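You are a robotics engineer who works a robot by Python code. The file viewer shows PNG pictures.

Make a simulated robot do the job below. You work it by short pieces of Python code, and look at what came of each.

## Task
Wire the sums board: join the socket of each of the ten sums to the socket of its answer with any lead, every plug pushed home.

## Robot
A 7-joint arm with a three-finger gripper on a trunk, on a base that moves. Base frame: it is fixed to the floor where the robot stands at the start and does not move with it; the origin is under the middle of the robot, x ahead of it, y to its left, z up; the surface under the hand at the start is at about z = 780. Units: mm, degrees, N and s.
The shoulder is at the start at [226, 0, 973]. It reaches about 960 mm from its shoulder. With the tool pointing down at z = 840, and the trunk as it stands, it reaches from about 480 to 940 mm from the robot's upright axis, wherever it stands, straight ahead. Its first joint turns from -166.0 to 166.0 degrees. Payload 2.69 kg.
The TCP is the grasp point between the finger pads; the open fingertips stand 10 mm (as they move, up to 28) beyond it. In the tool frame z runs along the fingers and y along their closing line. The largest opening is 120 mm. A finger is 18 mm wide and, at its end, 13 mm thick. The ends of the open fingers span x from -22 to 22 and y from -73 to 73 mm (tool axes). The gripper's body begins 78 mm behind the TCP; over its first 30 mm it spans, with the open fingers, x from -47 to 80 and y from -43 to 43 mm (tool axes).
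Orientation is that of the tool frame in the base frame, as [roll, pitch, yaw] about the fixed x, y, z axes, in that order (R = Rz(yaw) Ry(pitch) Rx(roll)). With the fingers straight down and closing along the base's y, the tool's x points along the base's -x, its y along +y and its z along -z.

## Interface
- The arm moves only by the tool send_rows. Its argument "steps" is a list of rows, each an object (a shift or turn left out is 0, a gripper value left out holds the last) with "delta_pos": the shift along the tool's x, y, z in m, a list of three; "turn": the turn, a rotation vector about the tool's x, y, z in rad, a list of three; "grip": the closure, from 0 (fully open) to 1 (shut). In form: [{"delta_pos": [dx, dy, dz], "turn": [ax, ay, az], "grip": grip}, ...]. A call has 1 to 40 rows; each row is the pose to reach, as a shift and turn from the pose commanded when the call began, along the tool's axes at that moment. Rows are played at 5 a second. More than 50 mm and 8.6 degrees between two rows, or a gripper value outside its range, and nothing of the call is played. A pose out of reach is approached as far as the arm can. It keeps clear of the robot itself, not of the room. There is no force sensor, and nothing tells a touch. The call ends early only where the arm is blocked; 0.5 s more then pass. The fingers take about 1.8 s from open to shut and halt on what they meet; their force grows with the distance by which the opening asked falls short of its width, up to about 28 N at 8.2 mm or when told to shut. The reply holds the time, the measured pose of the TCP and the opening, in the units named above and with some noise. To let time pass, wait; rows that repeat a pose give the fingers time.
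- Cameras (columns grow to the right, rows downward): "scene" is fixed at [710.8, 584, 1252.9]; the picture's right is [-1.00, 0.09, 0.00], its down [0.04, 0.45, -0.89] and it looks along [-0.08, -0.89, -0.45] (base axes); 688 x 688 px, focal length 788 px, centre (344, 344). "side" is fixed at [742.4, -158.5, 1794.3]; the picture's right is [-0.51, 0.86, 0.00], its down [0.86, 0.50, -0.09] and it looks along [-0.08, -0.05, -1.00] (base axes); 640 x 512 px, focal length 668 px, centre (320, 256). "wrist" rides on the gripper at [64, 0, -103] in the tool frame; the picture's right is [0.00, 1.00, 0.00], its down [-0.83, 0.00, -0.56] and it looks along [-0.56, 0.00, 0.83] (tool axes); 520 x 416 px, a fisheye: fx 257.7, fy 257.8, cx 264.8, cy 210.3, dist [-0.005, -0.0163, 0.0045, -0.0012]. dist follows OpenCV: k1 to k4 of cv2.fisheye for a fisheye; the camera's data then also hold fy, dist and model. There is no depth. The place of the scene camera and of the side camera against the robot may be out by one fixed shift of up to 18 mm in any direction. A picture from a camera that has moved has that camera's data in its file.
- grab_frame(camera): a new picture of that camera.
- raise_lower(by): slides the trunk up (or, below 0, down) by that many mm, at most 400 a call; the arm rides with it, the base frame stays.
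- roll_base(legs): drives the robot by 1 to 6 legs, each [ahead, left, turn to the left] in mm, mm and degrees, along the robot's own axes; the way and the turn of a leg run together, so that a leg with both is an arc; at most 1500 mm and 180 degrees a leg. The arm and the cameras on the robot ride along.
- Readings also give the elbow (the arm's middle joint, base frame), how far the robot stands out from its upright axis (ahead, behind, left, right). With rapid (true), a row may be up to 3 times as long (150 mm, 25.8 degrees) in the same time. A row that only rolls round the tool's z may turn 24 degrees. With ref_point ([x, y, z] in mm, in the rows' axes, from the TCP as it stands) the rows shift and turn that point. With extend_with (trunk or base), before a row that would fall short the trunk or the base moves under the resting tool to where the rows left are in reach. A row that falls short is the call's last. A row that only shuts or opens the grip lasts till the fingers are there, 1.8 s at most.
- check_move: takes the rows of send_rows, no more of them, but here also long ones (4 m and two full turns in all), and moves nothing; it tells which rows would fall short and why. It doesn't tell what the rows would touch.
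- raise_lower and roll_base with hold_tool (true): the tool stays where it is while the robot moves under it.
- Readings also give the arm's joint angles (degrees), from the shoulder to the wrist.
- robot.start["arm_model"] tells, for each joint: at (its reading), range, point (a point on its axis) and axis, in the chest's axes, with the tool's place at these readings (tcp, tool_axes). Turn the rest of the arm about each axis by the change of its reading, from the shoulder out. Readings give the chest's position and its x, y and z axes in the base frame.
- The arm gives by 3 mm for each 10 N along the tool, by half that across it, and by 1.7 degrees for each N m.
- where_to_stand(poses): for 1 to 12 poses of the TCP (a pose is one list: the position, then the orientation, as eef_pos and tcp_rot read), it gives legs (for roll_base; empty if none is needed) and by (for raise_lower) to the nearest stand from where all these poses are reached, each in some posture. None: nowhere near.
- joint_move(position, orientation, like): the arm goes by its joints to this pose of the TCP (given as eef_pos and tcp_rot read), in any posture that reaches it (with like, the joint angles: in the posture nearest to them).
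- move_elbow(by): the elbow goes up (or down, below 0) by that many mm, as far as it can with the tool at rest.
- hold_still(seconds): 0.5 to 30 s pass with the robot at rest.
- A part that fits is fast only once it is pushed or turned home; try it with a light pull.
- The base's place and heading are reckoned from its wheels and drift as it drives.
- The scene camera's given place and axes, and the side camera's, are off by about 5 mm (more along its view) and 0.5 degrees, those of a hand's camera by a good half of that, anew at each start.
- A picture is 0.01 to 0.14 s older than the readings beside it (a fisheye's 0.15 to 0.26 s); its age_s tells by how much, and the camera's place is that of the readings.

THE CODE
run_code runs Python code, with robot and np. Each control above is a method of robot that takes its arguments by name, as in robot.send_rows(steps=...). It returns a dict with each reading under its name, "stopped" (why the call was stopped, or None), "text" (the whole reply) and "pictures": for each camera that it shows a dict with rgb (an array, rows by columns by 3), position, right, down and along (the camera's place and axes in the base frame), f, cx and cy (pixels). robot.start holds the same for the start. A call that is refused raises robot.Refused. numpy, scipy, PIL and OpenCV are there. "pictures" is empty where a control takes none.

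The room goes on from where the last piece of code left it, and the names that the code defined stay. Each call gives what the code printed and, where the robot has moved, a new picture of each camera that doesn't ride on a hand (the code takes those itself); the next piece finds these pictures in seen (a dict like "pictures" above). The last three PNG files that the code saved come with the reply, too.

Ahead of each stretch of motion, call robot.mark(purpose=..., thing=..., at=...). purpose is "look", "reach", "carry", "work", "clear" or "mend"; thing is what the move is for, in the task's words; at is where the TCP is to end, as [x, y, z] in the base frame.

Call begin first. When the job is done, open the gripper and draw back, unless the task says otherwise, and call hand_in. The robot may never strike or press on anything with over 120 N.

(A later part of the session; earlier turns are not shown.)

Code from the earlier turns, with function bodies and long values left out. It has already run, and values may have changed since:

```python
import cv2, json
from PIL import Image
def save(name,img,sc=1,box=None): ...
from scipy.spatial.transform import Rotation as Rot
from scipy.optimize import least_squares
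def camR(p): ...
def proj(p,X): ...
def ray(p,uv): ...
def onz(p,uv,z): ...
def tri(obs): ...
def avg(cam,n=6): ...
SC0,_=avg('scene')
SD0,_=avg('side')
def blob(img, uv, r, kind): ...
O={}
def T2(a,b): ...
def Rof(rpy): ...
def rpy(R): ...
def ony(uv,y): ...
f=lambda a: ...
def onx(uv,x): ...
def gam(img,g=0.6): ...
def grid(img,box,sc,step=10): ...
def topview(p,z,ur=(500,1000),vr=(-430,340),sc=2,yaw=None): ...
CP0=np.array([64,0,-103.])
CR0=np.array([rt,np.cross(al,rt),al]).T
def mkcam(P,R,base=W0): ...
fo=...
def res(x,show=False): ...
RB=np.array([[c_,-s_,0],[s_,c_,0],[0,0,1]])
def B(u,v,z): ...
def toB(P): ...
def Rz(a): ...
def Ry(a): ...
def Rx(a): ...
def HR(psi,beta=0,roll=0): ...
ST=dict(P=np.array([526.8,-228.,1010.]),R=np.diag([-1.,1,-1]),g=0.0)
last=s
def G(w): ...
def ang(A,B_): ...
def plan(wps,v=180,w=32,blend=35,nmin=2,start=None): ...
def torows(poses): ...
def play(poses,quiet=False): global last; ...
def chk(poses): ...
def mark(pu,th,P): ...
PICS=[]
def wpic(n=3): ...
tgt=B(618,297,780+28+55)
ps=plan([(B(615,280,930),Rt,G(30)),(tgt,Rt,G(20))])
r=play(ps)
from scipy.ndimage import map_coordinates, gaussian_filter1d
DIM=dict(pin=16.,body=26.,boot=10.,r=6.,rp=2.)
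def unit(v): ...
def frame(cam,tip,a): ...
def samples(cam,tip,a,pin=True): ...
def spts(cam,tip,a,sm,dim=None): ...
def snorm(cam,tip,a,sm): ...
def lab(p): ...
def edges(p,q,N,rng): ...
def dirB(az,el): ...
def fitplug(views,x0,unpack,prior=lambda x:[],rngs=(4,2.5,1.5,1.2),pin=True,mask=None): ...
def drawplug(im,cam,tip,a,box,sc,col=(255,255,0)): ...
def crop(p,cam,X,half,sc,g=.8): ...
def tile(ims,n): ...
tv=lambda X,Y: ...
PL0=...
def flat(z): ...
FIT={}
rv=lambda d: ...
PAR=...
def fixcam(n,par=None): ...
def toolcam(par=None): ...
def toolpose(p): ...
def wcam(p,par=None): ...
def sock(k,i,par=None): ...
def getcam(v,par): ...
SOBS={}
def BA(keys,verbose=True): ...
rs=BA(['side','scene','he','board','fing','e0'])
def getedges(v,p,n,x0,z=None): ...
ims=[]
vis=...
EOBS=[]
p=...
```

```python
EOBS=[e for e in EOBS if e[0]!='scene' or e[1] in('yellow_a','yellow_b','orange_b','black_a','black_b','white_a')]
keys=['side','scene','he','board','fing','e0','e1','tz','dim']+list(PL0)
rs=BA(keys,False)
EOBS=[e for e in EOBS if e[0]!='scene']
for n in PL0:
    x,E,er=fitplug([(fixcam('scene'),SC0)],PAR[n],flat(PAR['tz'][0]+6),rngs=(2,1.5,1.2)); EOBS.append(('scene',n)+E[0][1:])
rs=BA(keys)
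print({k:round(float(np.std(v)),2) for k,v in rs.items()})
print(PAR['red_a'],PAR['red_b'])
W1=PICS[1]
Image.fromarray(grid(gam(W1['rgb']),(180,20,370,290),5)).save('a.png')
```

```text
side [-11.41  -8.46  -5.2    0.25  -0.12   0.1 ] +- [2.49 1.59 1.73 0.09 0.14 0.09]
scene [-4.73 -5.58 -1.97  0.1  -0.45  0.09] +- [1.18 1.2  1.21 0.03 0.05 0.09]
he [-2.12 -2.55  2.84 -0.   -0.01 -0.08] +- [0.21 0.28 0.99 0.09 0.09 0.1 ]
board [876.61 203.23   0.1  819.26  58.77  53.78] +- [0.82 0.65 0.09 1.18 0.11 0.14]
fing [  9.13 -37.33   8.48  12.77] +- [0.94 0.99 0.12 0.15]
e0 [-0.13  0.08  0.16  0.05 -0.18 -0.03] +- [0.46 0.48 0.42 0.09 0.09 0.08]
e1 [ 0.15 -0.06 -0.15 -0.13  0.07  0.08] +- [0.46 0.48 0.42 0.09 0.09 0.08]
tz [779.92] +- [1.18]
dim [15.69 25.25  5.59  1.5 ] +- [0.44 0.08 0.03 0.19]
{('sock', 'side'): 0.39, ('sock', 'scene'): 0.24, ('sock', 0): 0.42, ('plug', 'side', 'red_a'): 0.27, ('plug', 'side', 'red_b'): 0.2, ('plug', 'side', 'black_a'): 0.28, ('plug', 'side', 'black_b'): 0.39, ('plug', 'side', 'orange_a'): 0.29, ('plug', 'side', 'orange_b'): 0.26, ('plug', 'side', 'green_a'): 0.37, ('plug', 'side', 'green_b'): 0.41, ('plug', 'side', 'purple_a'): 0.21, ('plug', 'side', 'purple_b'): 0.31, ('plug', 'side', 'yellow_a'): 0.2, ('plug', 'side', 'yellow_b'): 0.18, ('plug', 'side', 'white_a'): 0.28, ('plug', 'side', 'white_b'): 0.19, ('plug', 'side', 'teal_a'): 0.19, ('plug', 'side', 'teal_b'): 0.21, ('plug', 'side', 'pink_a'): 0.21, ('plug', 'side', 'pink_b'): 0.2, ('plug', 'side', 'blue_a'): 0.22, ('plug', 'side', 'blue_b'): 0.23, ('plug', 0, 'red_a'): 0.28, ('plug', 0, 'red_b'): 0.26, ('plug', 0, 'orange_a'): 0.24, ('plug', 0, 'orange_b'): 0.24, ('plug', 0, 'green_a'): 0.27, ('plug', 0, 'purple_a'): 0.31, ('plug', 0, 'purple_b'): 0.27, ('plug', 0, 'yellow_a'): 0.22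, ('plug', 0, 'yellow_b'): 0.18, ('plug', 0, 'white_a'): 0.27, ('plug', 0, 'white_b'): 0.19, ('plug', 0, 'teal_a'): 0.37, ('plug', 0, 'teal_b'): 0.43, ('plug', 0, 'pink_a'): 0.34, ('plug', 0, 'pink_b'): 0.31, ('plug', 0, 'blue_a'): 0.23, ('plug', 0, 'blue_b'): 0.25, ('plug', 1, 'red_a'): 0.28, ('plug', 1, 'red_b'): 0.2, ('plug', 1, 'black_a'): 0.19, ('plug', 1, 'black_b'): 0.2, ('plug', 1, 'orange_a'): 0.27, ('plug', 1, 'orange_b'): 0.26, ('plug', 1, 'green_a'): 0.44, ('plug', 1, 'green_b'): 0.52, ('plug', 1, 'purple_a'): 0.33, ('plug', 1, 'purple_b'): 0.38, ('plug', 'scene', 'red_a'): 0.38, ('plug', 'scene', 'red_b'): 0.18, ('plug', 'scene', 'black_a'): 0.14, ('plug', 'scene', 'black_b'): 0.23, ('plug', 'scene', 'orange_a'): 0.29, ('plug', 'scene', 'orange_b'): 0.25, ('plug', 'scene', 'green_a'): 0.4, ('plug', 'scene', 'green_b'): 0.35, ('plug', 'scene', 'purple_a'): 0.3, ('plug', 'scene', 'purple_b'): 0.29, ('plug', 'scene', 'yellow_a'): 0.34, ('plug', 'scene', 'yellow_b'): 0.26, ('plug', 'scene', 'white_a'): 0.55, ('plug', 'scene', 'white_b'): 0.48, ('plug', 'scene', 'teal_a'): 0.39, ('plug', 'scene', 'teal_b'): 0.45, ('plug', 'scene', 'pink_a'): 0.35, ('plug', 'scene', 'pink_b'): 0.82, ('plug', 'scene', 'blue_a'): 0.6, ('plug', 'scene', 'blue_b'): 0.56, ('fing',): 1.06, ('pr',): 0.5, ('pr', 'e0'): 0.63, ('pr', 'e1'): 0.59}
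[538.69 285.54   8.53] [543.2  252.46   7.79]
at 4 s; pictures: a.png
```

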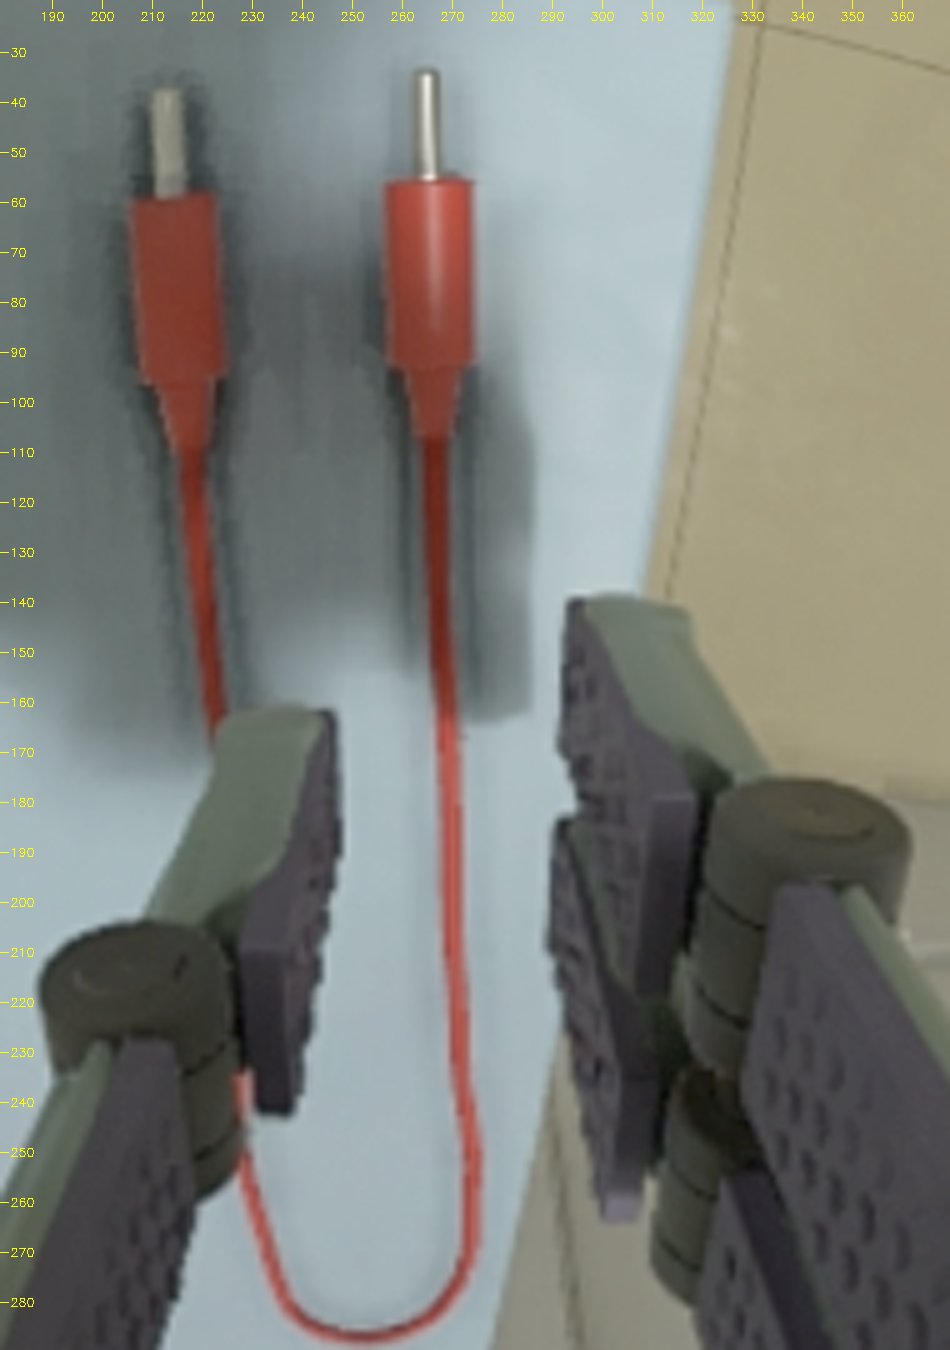

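```python
def tpt(uv,ax,val):
    c=toolcam(); d=ray(c,uv)[0]; return c['position']+d*(val-c['position'][ax])/d[ax]
print(tpt((292.8,139),0,21.25),tpt((246.3,161.5),0,8.48),tpt((290.8,183),0,-4.3))
print(tpt((391.4,155.9),0,21.25),tpt((151.4,177.9),0,8.48))
c1=wcam(W1); cs=fixcam('scene')
L1=lab(W1)[...,1]; Ls=lab(SC0)[...,1]
pts=[]
for row in range(108,232,6):
    seg=np.clip(L1[row,260:280]-5,0,None); x=260+(seg*np.arange(20)).sum()/seg.sum(); pts.append(ray(c1,(x,row))[0])
for d in pts:
    best=None
    for z in np.arange(778,792,.1):
        X=c1['position']+d*(z-c1['position'][2])/d[2]; q=proj(cs,X)[0]; col=int(round(q[0]))
        seg=np.clip(Ls[615:640,col]-5,0,None); y=615+(seg*np.arange(25)).sum()/seg.sum()
        if best is None or abs(y-q[1])<best[0]: best=(abs(y-q[1]),toB(X))
    print(best[1])
```

```text
[21.25 11.82 26.23] [  8.48 -12.29  26.35] [-4.3  11.96 26.16]
[21.25 59.17  8.46] [  8.48 -59.61   9.03]
[590.42 292.95 785.7 ]
[594.67 293.57 785.8 ]
[599.   294.12 785.8 ]
[603.38 294.81 785.7 ]
[607.92 295.41 785.3 ]
[612.61 296.   784.7 ]
[617.27 296.75 784.4 ]
[622.07 297.69 783.9 ]
[626.9  298.68 783.6 ]
[631.97 299.48 783.  ]
[637.18 300.26 782.4 ]
[642.37 301.2  782.1 ]
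[647.65 302.06 781.9 ]
[652.97 302.78 781.9 ]
[658.38 303.46 782.  ]
[664.05 304.15 781.9 ]
[669.81 304.91 781.9 ]
[675.87 305.84 781.7 ]
[681.74 307.08 782.  ]
[688.17 308.2  781.8 ]
[694.79 309.15 781.7 ]
at 4 s; pictures: none, as the robot has not moved
```

```python
Rg=HR(8.5); Pg=B(620.5,297.4,805.3)
mark('reach','red lead, first plug',Pg)
ps=plan([(Pg+[0,0,2],Rg,G(12))],v=70)
ps+=[(Pg+[0,0,1],Rg,G(5)),(Pg,Rg,1.0),(Pg,Rg,1.0)]
play(ps)
p=wpic(4)
Image.fromarray(grid(gam(p['rgb']),(180,0,370,290),4)).save('a.png')
sc=robot.grab_frame(camera='scene')['pictures']['scene']
Image.fromarray(grid(gam(sc['rgb'],.8),(270,560,470,660),7)).save('b.png')
```

```text
t 7.1 n 11 cmdB [620.5 297.4 805.3] errB [0.05 0.22 1.  ] rot [ 0.  0. -0.] w 3.0 q [-72.  95.  83. 110.  83.  95. 147.] chest z 971.9
at 7 s; pictures: scene, side, a.png, b.png
```

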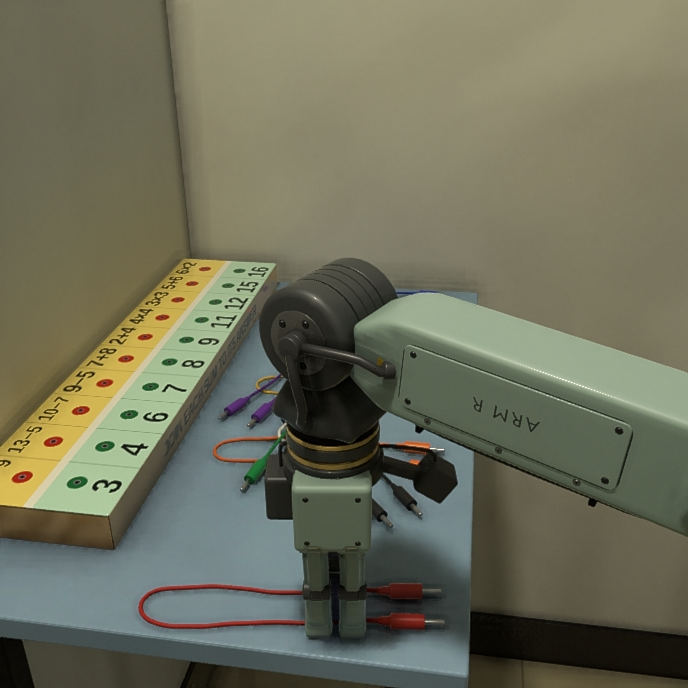

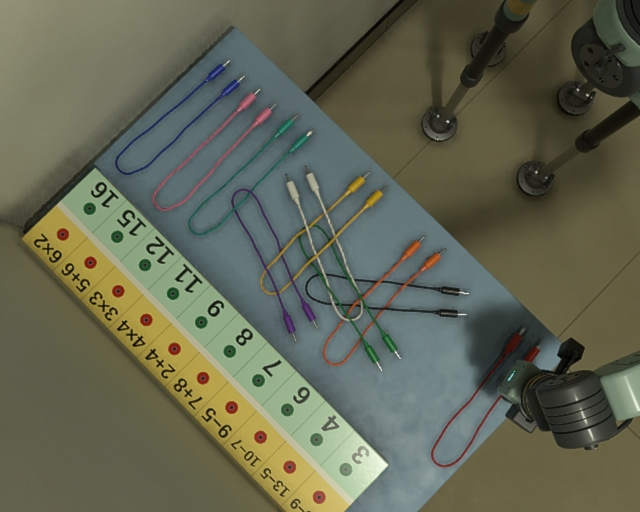

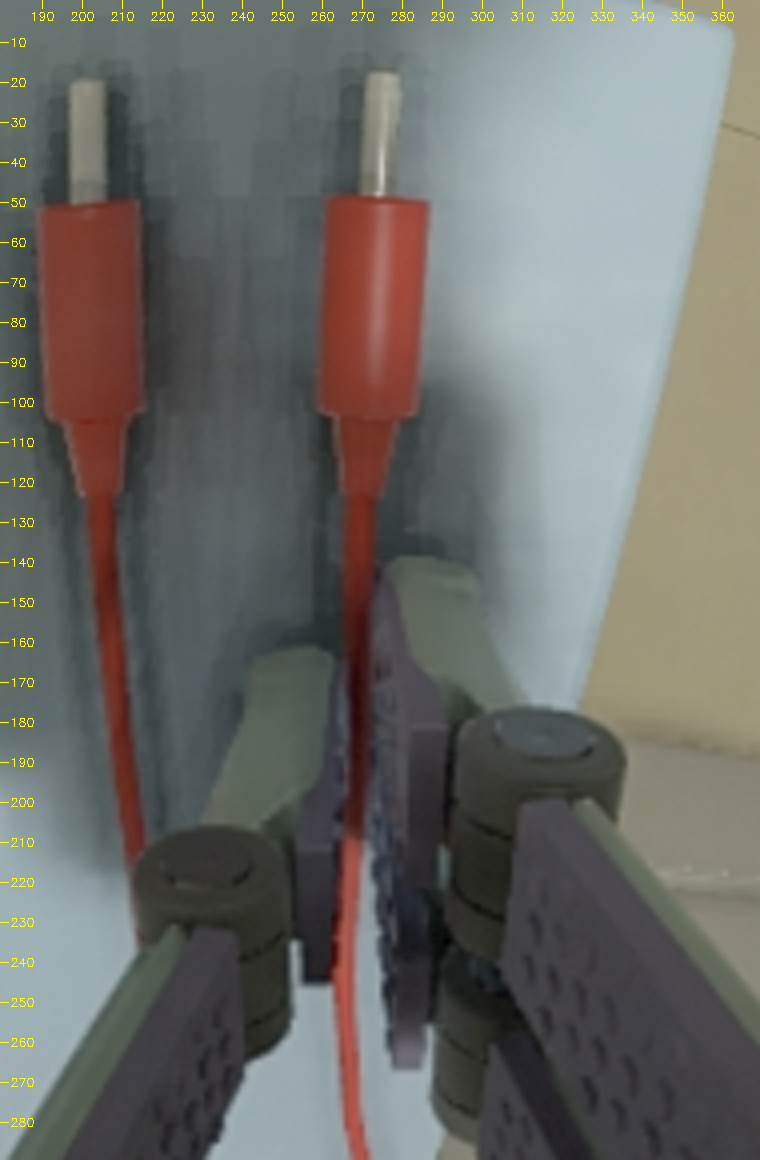

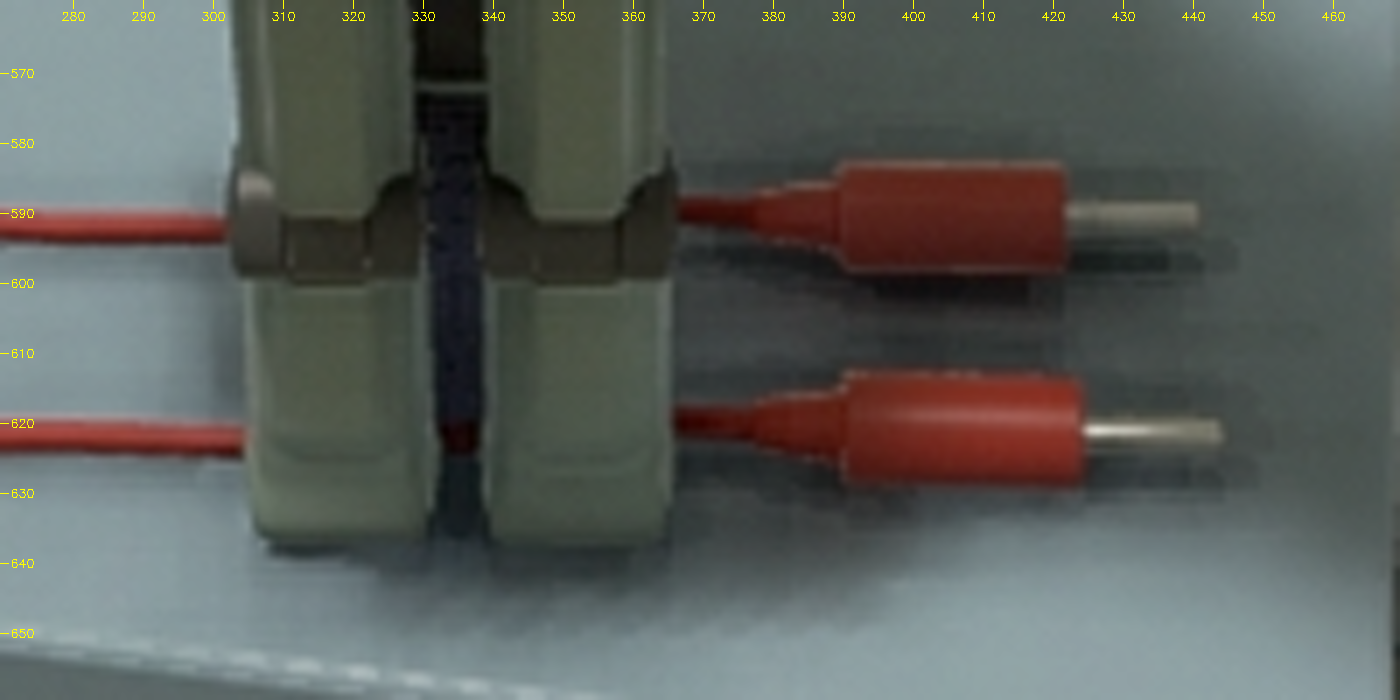

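```python
A0=toB(sock('A',0)); print(A0)
Pt=B(A0[0]+4,A0[1],940); Rt=HR(0,40)
ps=plan([(B(650,290,900),HR(6,10),1),(B(800,235,950),HR(2,32),1),(Pt,Rt,1)],v=150,blend=60)
print(chk(ps))
mark('carry','red lead, first plug, to the socket of 3',Pt)
play(ps)
p=wpic(4)
Image.fromarray(np.hstack([cv2.resize(gam(im,.8)[40:300,180:350],None,fx=3,fy=3,interpolation=cv2.INTER_CUBIC) for im in p['all'][::3]])).save('a.png')
sc=robot.grab_frame(camera='scene')['pictures']['scene']
Image.fromarray(grid(gam(sc['rgb'],.8),(0,300,260,540),5)).save('b.png')
```

```text
[876.13 202.66 819.26]
every row is in reach
t 10.6 n 16 cmdB [880.13 202.66 940.  ] errB [ 0.37 -0.81 -2.3 ] rot [-0.   0.   0.1] w 3.0 q [-48.  98.  76.  92. 102.  69. 147.] chest z 971.8
at 12 s; pictures: scene, side, a.png, b.png
```

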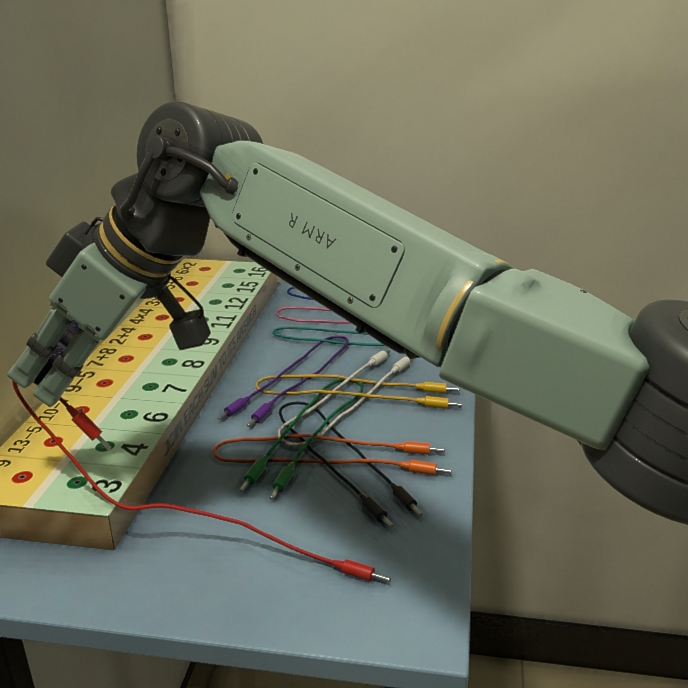

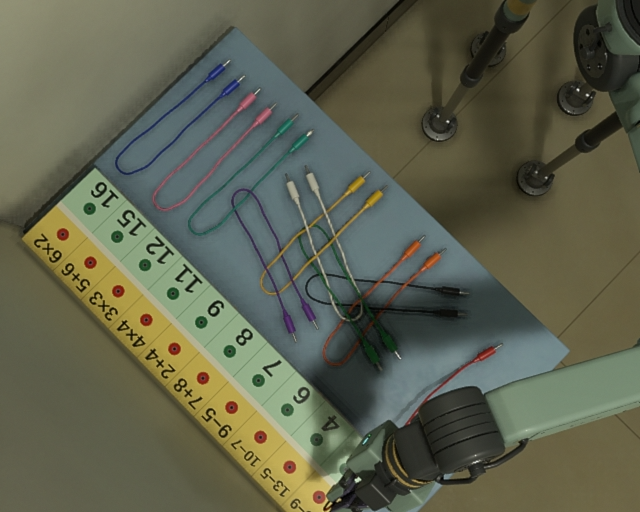

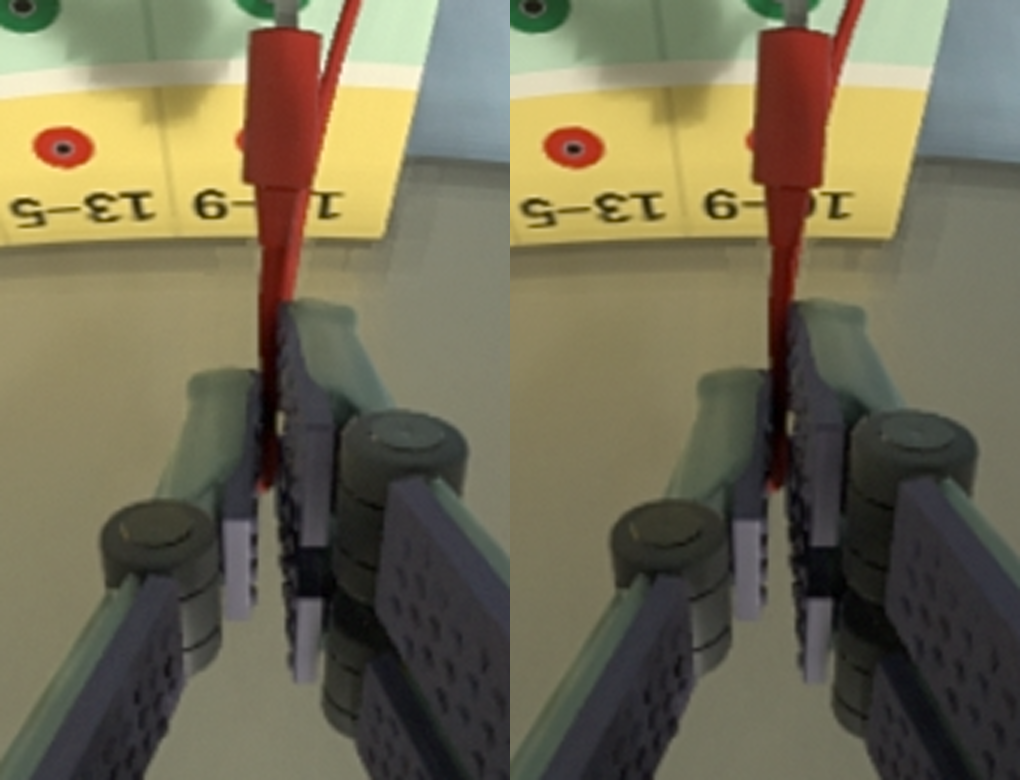

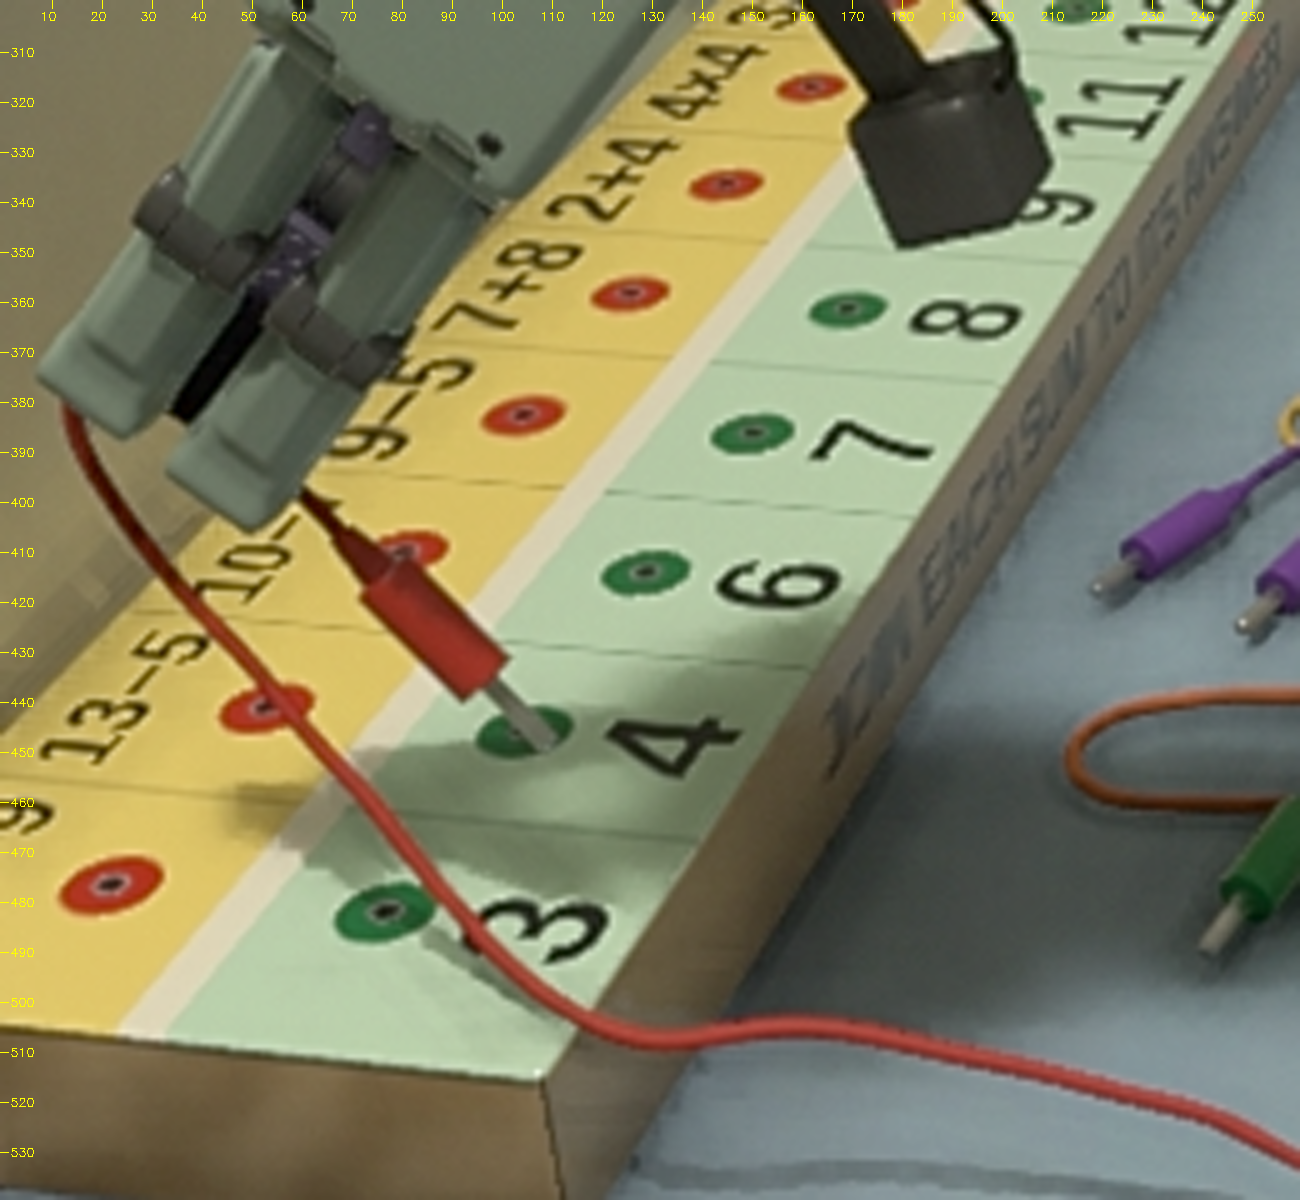

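```python
DIM.update(pin=16.,body=25.7,r=5.8,rp=1.9)
def free(x):
    a=RB@unit([np.tan(np.radians(x[3])),np.tan(np.radians(x[4])),1]); return B(*x[:3]),a
def snap(cam,n=2): 
    ps=[robot.grab_frame(camera=cam)['pictures'][cam] for _ in range(n)]
    p=dict(ps[-1]); p['rgb']=np.mean([q['rgb'].astype(float) for q in ps],0).round().astype(np.uint8); return p
def show(views,t,a,half=45,sc=6,extra=[]):
    ims=[]
    for cam,p in views:
        h=half*(1.5 if cam.get('model') else 1); h=int(h); s2=sc*half/h
        im,box=crop(p,cam,t+22*a,h,s2); drawplug(im,cam,t,a,box,s2)
        for X in extra:
            q=(proj(cam,X)[0]-box[:2]+.5)*s2-.5; cv2.drawMarker(im,tuple(int(round(k)) for k in q),(0,255,255),cv2.MARKER_CROSS,9,1)
        ims.append(im)
    return tile(ims,len(ims))
p=wpic(2); sc=snap('scene'); cw=wcam(p); cs=fixcam('scene')
Xb,e=tri([(cw,(275,75)),(cs,(86,425))]); print(toB(Xb),e)
a0=RB@unit([.8,0,1]); t0=toB(Xb-29*a0)
x,E,er=fitplug([(cw,p),(cs,sc)],[*t0,38,0],free); print(x,er)
t,a=free(x); print('tool',(t-ST['P'])@ST['R'],a@ST['R'],(t+52*a-ST['P'])@ST['R'])
Image.fromarray(show([(cw,p),(cs,sc)],t,a,extra=[sock('A',0)])).save('a.png')
save('b.png',gam(p['rgb'],.8),2.5)
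save('c.png',sc['rgb'],3,(0,330,480,640))
```

```text
[856.15 203.74 883.19] [array([ 0. , -0.4]), array([-0.2, -0.2])]
[838.23 204.1  861.53  40.73  -3.2 ] 0.17613130406627242
tool [82.54  1.44 33.17] [-0.99 -0.04 -0.16] [31.26 -0.76 24.81]
at 12 s; pictures: a.png, b.png, c.png
```

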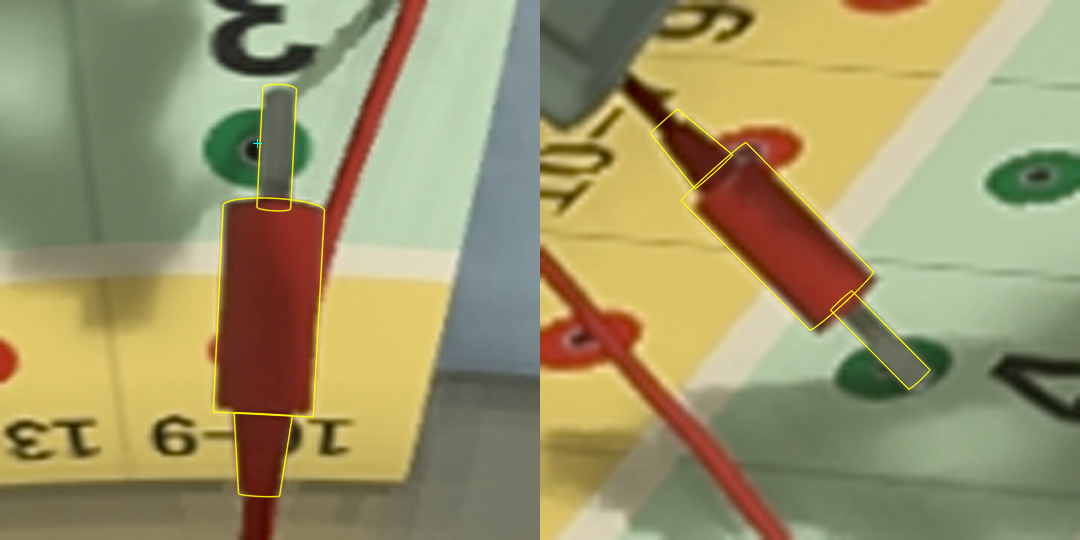

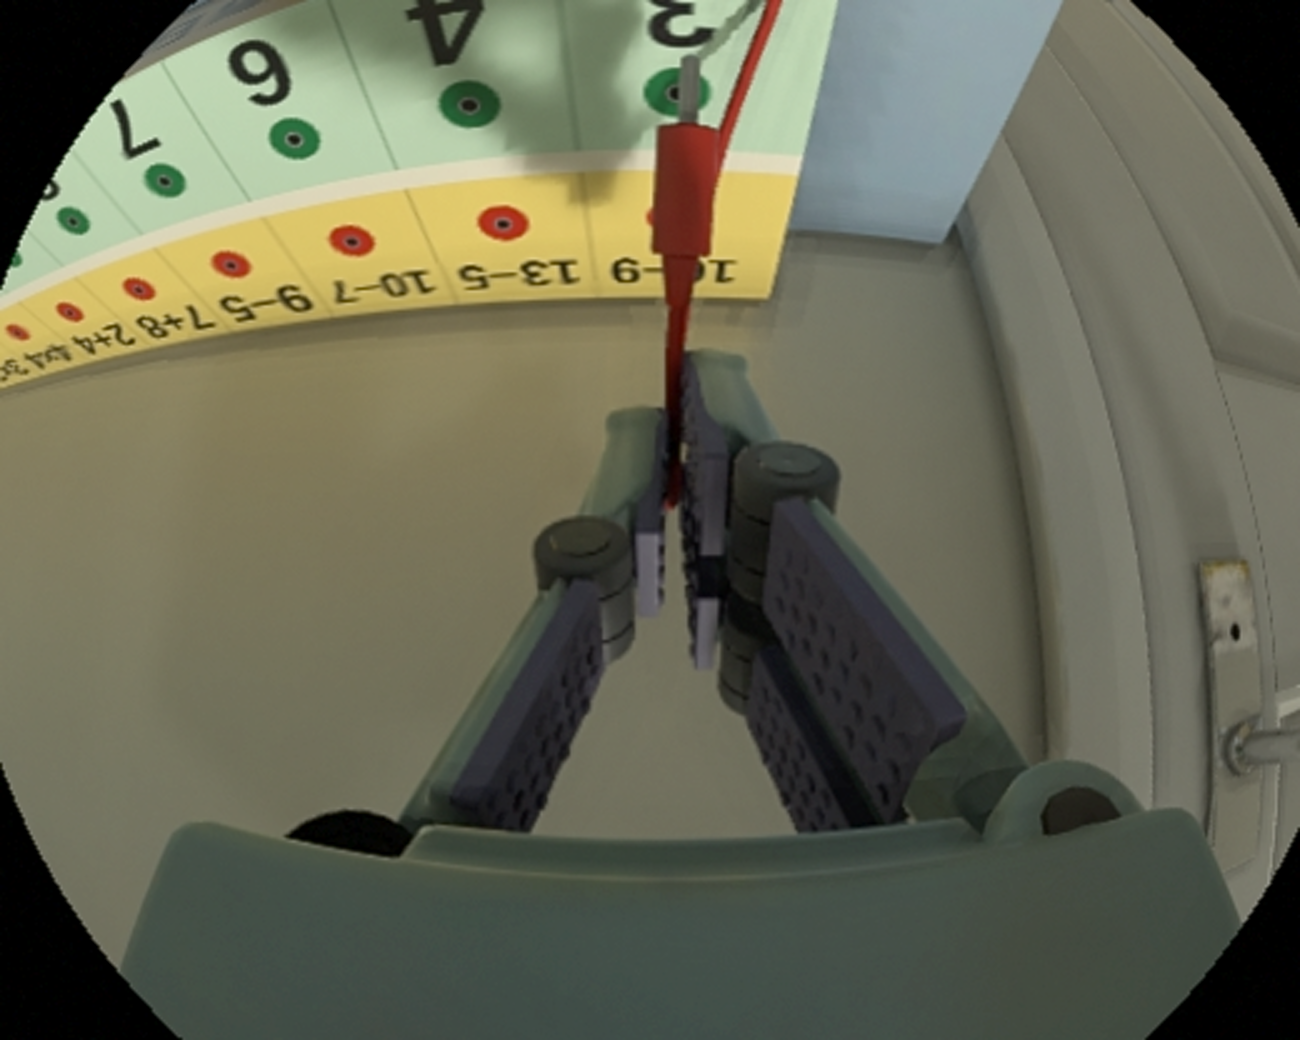

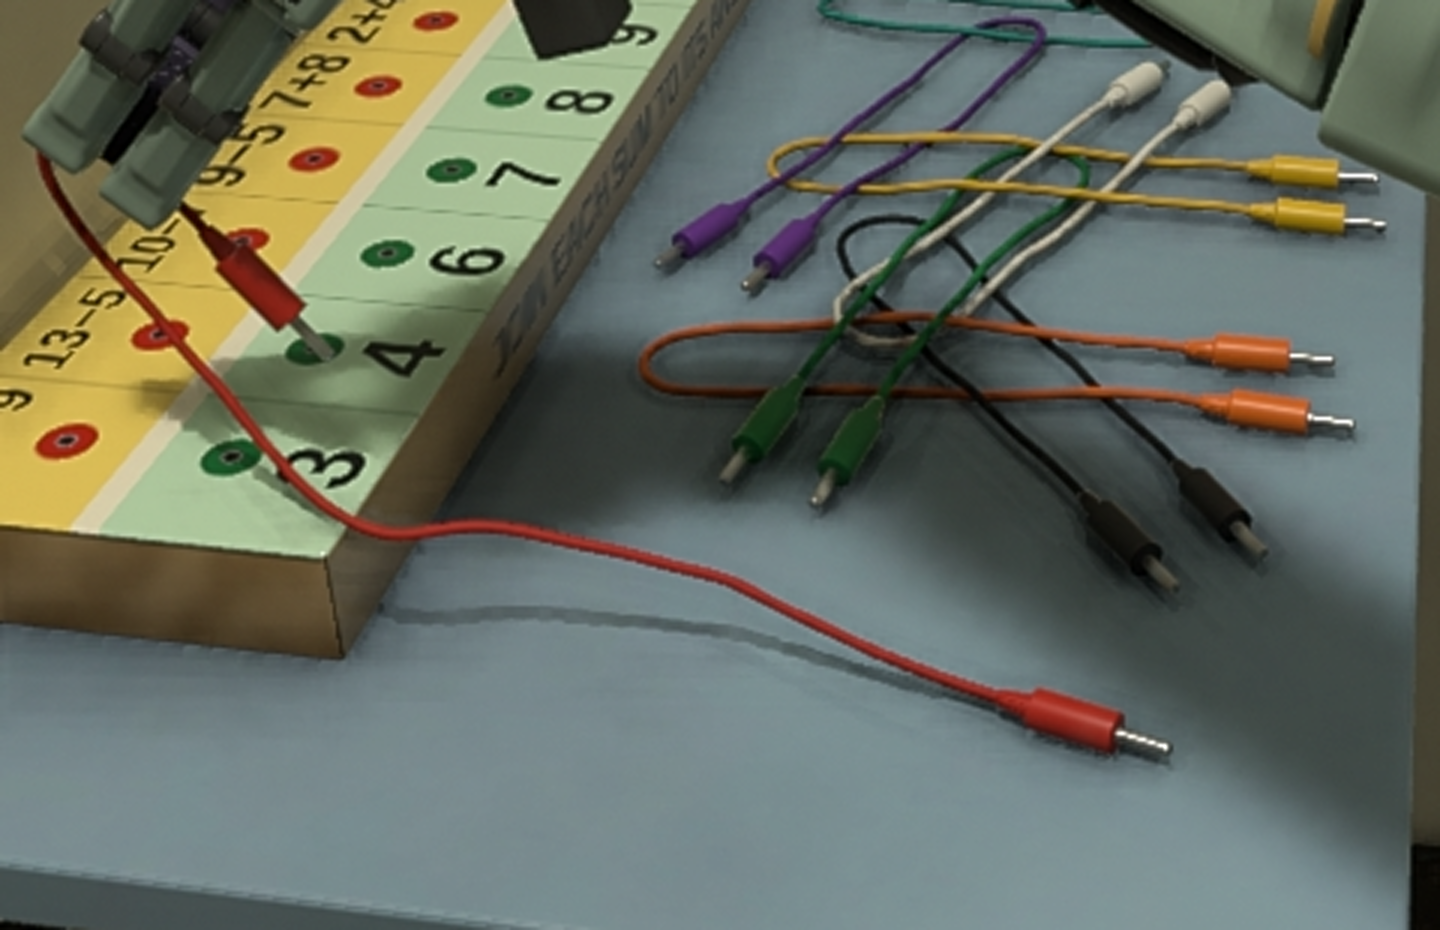

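```python
def planref(ref,wps,**k):
    "as plan, for a point that rides with the tool"
    st=dict(P=ST['P']+ST['R']@ref,R=ST['R'],g=ST['g'])
    return [(P-R@ref,R,g) for P,R,g in plan(wps,start=st,**k)]
def upright(R,a_t,up=np.array([0,0,1.])):
    a=R@a_t; ax=np.cross(a,up); n=np.linalg.norm(ax)
    return Rot.from_rotvec(ax/n*np.arctan2(n,a@up)).as_matrix()@R
Pm,Rm=p['tp']; tip_t=(t-Pm)@Rm; a_t=a@Rm
Rt=upright(HR(0,80),a_t); T=sock('A',0)+[0,0,14]
ps=planref(tip_t,[(T,Rt,1)],v=80,w=25)
print(chk(ps),toB(ps[-1][0]),toB(Rt[:,2]))
mark('carry','red lead, first plug, to the socket of 3',ps[-1][0])
play(ps)
p=wpic(2); sc=snap('scene'); cw=wcam(p)
save('b.png',gam(p['rgb'],.8),2.5)
save('c.png',sc['rgb'],4,(0,330,300,560))
```

```text
every row is in reach [857.15 203.75 919.26] [ 0.99 -0.01 -0.16]
t 14.4 n 13 cmdB [857.15 203.75 919.26] errB [ 0.62 -0.65 -0.56] rot [ 0.12 -0.01  0.11] w 3.0 q [-63.  71.  81. 118. 160.  44. 123.] chest z 971.8
at 15 s; pictures: scene, side, b.png, c.png
```

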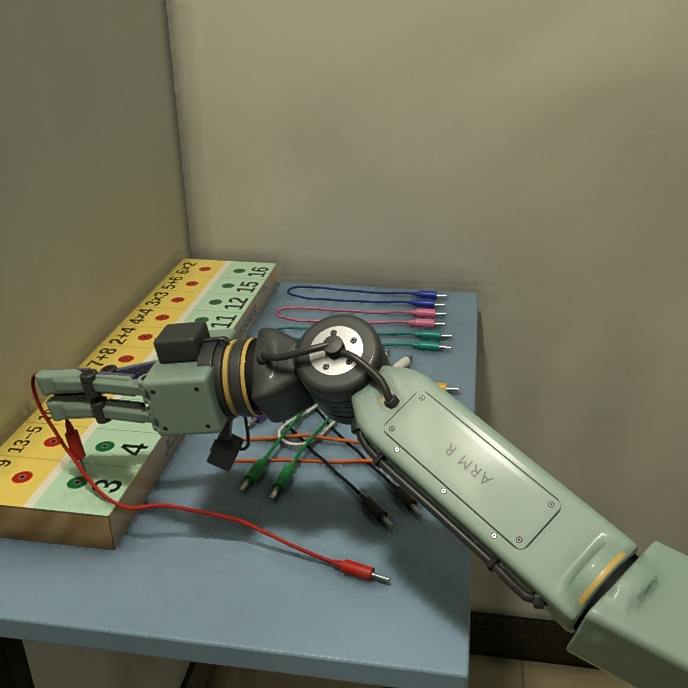

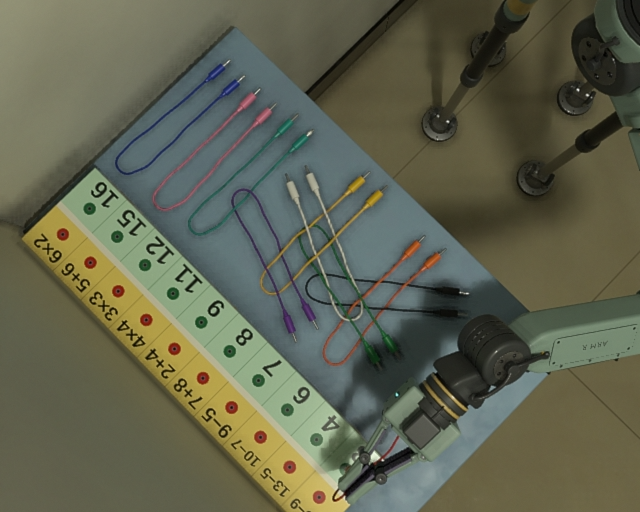

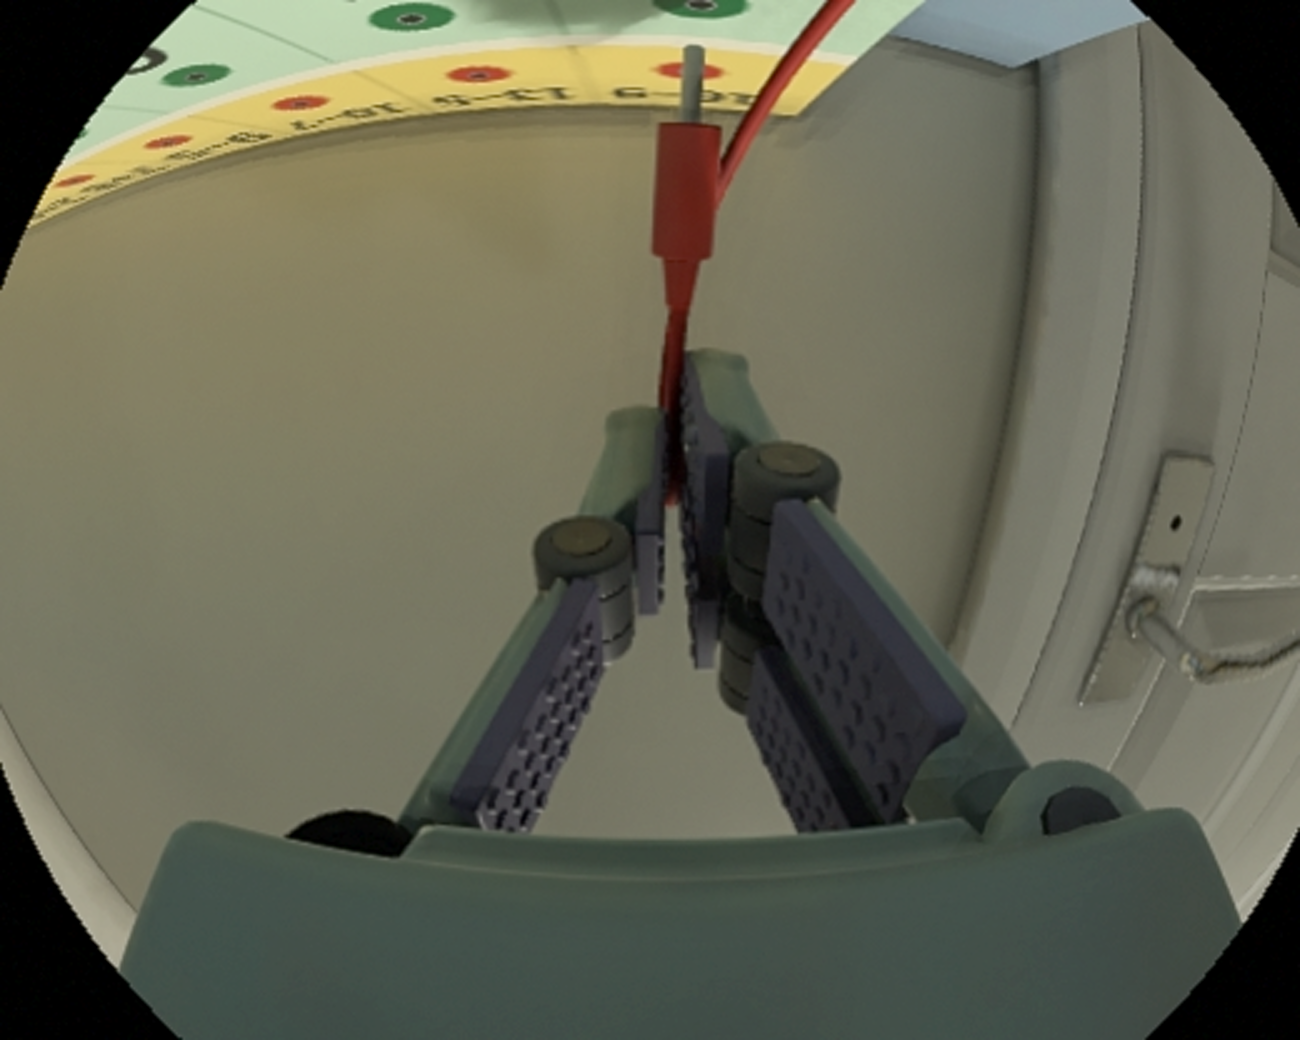

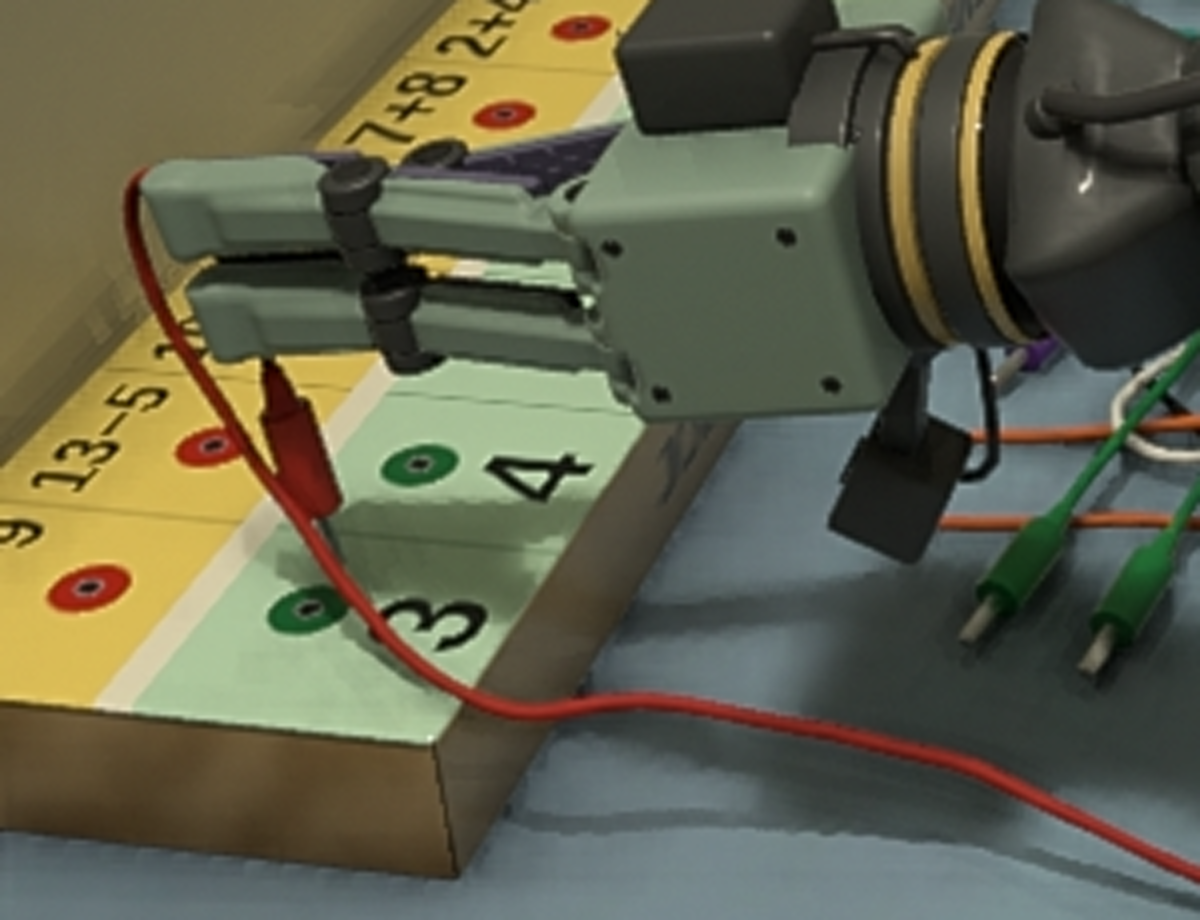

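```python
def ringobs(p,cam,k,i,rng=(4,2,1.2),R=None):
    "centre of a socket ring in the picture from its outer edge; returns the pixel of the centre, and the share of good edge"
    R=R or RING; C=sock(k,i); th=np.linspace(0,2*np.pi,36,endpoint=False); D=np.c_[np.cos(th),np.sin(th),0*th]
    q=proj(cam,C+R*D); tg=np.roll(q,-1,0)-np.roll(q,1,0); N=np.c_[tg[:,1],-tg[:,0]]; N/=np.linalg.norm(N,axis=1)[:,None]
    c=proj(cam,C)[0]; N*=np.sign(((q-c)*N).sum(1))[:,None]; H,W=p['rgb'].shape[:2]
    minr=np.abs(((q-c)*N).sum(1)).min(); sh=np.zeros(3); L=lab(p)
    if not(3<c[0]<W-3 and -3<c[1]<H-3) or minr<1.8: return None,0,0
    for rg in rng:
        qq=q+sh[:2]+N*sh[2]; e,g=edges(p,qq,N,min(rg,max(1.2,minr*.8)))
        smp=lambda z:np.stack([map_coordinates(L[...,j],[z[:,1],z[:,0]],order=1,mode='nearest') for j in range(3)],-1)
        ins,out=smp(e-N*min(1.6,minr*.45)),smp(e+N*2.2)
        if k=='S': ok=(ins[:,1]>15)&(out[:,1]<12)&(out[:,2]>25)
        else: ok=(ins[:,1]<-12)&(out[:,0]>ins[:,0]+8)&(out[:,1]<-5)&(out[:,1]>-30)
        ok&=(e[:,1]>2)&(e[:,1]<H-3)&(e[:,0]>2)&(e[:,0]<W-3)&(g>2)
        if ok.sum()<8: return None,0,0
        A=np.c_[N,np.ones(len(N))][ok]; b=((e-q)*N).sum(1)[ok]
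        o=least_squares(lambda x:np.r_[(A@x-b)/.2,x[2]/.15],sh,loss='cauchy'); sh=o.x
    good=(np.abs(A@sh-b)<.4).mean()*ok.mean()
    return c+sh[:2],good,sh[2]
RING=9.0
def allrings(p,cam,mingood=.55,pr=False):
    ob={}
    for k in 'SA':
        for i in range(10):
            c,g,dr=ringobs(p,cam,k,i)
            if c is not None and g>=mingood:
                ob[(k,i)]=c
                if pr: print(k,i,c-proj(cam,sock(k,i))[0],round(g,2),round(dr,2))
    return ob
for i,q in enumerate(PICS): q['id']=i
print(len(PICS))
for v in (4,5):
    print('pic',v); ob=allrings(PICS[v],wcam(PICS[v]),pr=True)
print('scene'); ob=allrings(SC0,fixcam('scene'),pr=True)
print(last['text'])
```

```text
6
pic 4
S 1 [-0.06  1.21] 1.0 -0.01
S 2 [-0.14  1.11] 1.0 -0.02
S 3 [-0.03  1.01] 1.0 0.01
S 4 [-0.03  0.89] 1.0 -0.03
S 5 [-0.02  0.82] 1.0 -0.05
S 6 [0.04 0.78] 1.0 -0.08
A 0 [-0.04  1.6 ] 0.75 0.1
A 1 [0.16 1.48] 1.0 0.05
A 2 [-0.01  1.41] 1.0 0.01
A 3 [0.05 1.23] 1.0 0.02
A 4 [0.07 1.1 ] 1.0 -0.04
pic 5
S 0 [0.79 2.41] 0.72 0.02
S 1 [1.12 2.25] 0.97 -0.04
S 2 [1.01 1.95] 0.94 0.01
S 3 [0.93 1.63] 0.97 0.02
A 1 [1.78 2.81] 0.81 -0.05
A 2 [1.31 2.35] 0.94 0.0
scene
S 0 [ 0.2 -0.1] 1.0 -0.04
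S 1 [0.05 0.01] 1.0 -0.08
S 2 [ 0.21 -0.09] 1.0 -0.08
S 3 [ 0.12 -0.09] 1.0 -0.03
S 4 [ 0.07 -0.07] 1.0 -0.09
S 5 [ 0.05 -0.11] 1.0 -0.07
S 6 [-0.04 -0.01] 1.0 -0.07
S 7 [-0.08 -0.02] 1.0 -0.1
S 8 [ 0.06 -0.05] 1.0 -0.08
S 9 [-0.02 -0.02] 1.0 -0.08
A 0 [ 0.13 -0.02] 1.0 -0.01
A 1 [ 0.06 -0.03] 1.0 -0.04
A 2 [ 0.04 -0.08] 1.0 -0.08
A 3 [0.01 0.  ] 1.0 -0.04
A 4 [ 0.07 -0.06] 1.0 -0.11
A 5 [ 0.03 -0.05] 1.0 -0.07
A 6 [ 0.1 -0.1] 1.0 -0.04
A 7 [-0.04  0.  ] 1.0 -0.03
A 8 [ 0.01 -0.07] 1.0 -0.12
A 9 [-0.07  0.04] 1.0 -0.1
time_s: 14.4
eef_pos: [881.3, -18.1, 918.7]
tcp_rot: [-165.2, 80.4, -179.8]
width: 3.0
joint angles: [-63.2, 71.3, 80.7, 117.6, 159.5, 44.0, 123.3]
elbow: [410.7, 290.8, 862.8]
joints allow a turn about the tool's z of: [60.0, -360.0]
trunk travel left (down, up): [-550.0, 63.0]
robot x, y, heading: [1.3, 1.1, -0.2]
stands out: [914.0, 306.0, 368.0, 306.0]
chest position: [126.6, 0.2, 971.8]
chest axes: [[1.0, 0.0, 0.0001], [0.0, 1.0, 0.0], [-0.0001, 0.0, 1.0]]
at 15 s; pictures: none, as the robot has not moved
```

```python
def addpic(p,mingood=.55):
    p['id']=[i for i,q in enumerate(PICS) if q is p][0]; PAR['e%d'%p['id']]=np.zeros(6)
    ob=allrings(p,wcam(p),mingood)
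    if ob: SOBS[p['id']]=ob
    return ob
addpic(PICS[4]); addpic(PICS[5])
SOBS['scene']=allrings(SC0,fixcam('scene'))
# the picture at the pinch also sees the untouched second plug
PAR['e2']=np.zeros(6)
x,E,er=fitplug([(wcam(PICS[2]),PICS[2])],PAR['red_b'],flat(PAR['tz'][0]+6)); print(x,PAR['red_b'],er); EOBS.append((2,'red_b')+E[0][1:])
keys=['side','scene','he','board','fing','e0','e1','e2','e4','e5','tz','dim']+list(PL0)
rs=BA(keys)
print({k:round(float(np.std(v)),2) for k,v in rs.items() if k[0]!='plug'})
def tpose(p):
    P,R=p['tp']; e=PAR.get('e%d'%p.get('id',-1),np.zeros(6)); return P+e[:3],rv(e[3:])@R
cw=wcam(p); cs=fixcam('scene')
t0=toB(sock('A',0))+[-9,0,15]
x,E,er=fitplug([(cw,p)],[*t0,9,0],free); print('wrist only',x,er)
x,E,er=fitplug([(cw,p),(cs,sc)],x,free,rngs=(2,1.5,1.2)); print(x,er,toB(sock('A',0)))
t,a=free(x); Pm,Rm=tpose(p); print('tool',(t-Pm)@Rm,a@Rm,(t+52*a-Pm)@Rm)
Image.fromarray(show([(cw,p),(cs,sc)],t,a,extra=[sock('A',0)])).save('a.png')
```

```text
[542.27 254.05   7.43] [543.2  252.46   7.79] 0.11088165427899362
side [-11.46  -8.49  -3.22   0.27  -0.13   0.09] +- [2.4  1.5  1.12 0.08 0.14 0.06]
scene [-4.67 -4.62 -0.41  0.1  -0.46  0.08] +- [0.84 0.79 0.67 0.02 0.05 0.06]
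he [-2.04 -2.63  1.72 -0.03 -0.01 -0.09] +- [0.19 0.24 0.46 0.07 0.08 0.07]
board [876.66 203.48   0.09 820.58  58.81  53.77] +- [0.53 0.46 0.06 0.5  0.08 0.12]
fing [  8.15 -38.41   8.49  12.79] +- [0.53 0.5  0.12 0.15]
e0 [-0.27  0.32  0.43  0.04 -0.19 -0.04] +- [0.4  0.43 0.38 0.08 0.08 0.06]
e1 [ 0.22  0.54  0.07 -0.15  0.07  0.06] +- [0.32 0.3  0.36 0.08 0.09 0.07]
e2 [ 0.11 -0.89 -0.07 -0.02 -0.    0.06] +- [0.32 0.33 0.43 0.12 0.12 0.12]
e4 [-0.03  0.41 -0.1   0.02 -0.01  0.02] +- [0.36 0.32 0.34 0.07 0.1  0.08]
e5 [ 0.01 -0.36 -0.32  0.04 -0.    0.03] +- [0.4  0.33 0.41 0.08 0.1  0.09]
tz [781.12] +- [0.56]
dim [15.6  25.26  5.6   1.72] +- [0.36 0.07 0.03 0.14]
{('sock', 'side'): 0.4, ('sock', 'scene'): 0.26, ('sock', 0): 0.44, ('sock', 4): 0.25, ('sock', 5): 0.27, ('fing',): 1.09, ('pr',): 0.46, ('pr', 'e0'): 0.82, ('pr', 'e1'): 0.73, ('pr', 'e2'): 0.73, ('pr', 'e4'): 0.33, ('pr', 'e5'): 0.41}
wrist only [867.61 202.14 833.31   9.52  -0.28] 0.09810947978567804
[867.59 202.18 833.31   8.39  -0.38] 0.11231464823330904 [876.25 203.08 820.58]
tool [82.77  3.09 23.43] [-1.   -0.05 -0.02] [30.84  0.45 22.62]
at 15 s; pictures: a.png
```

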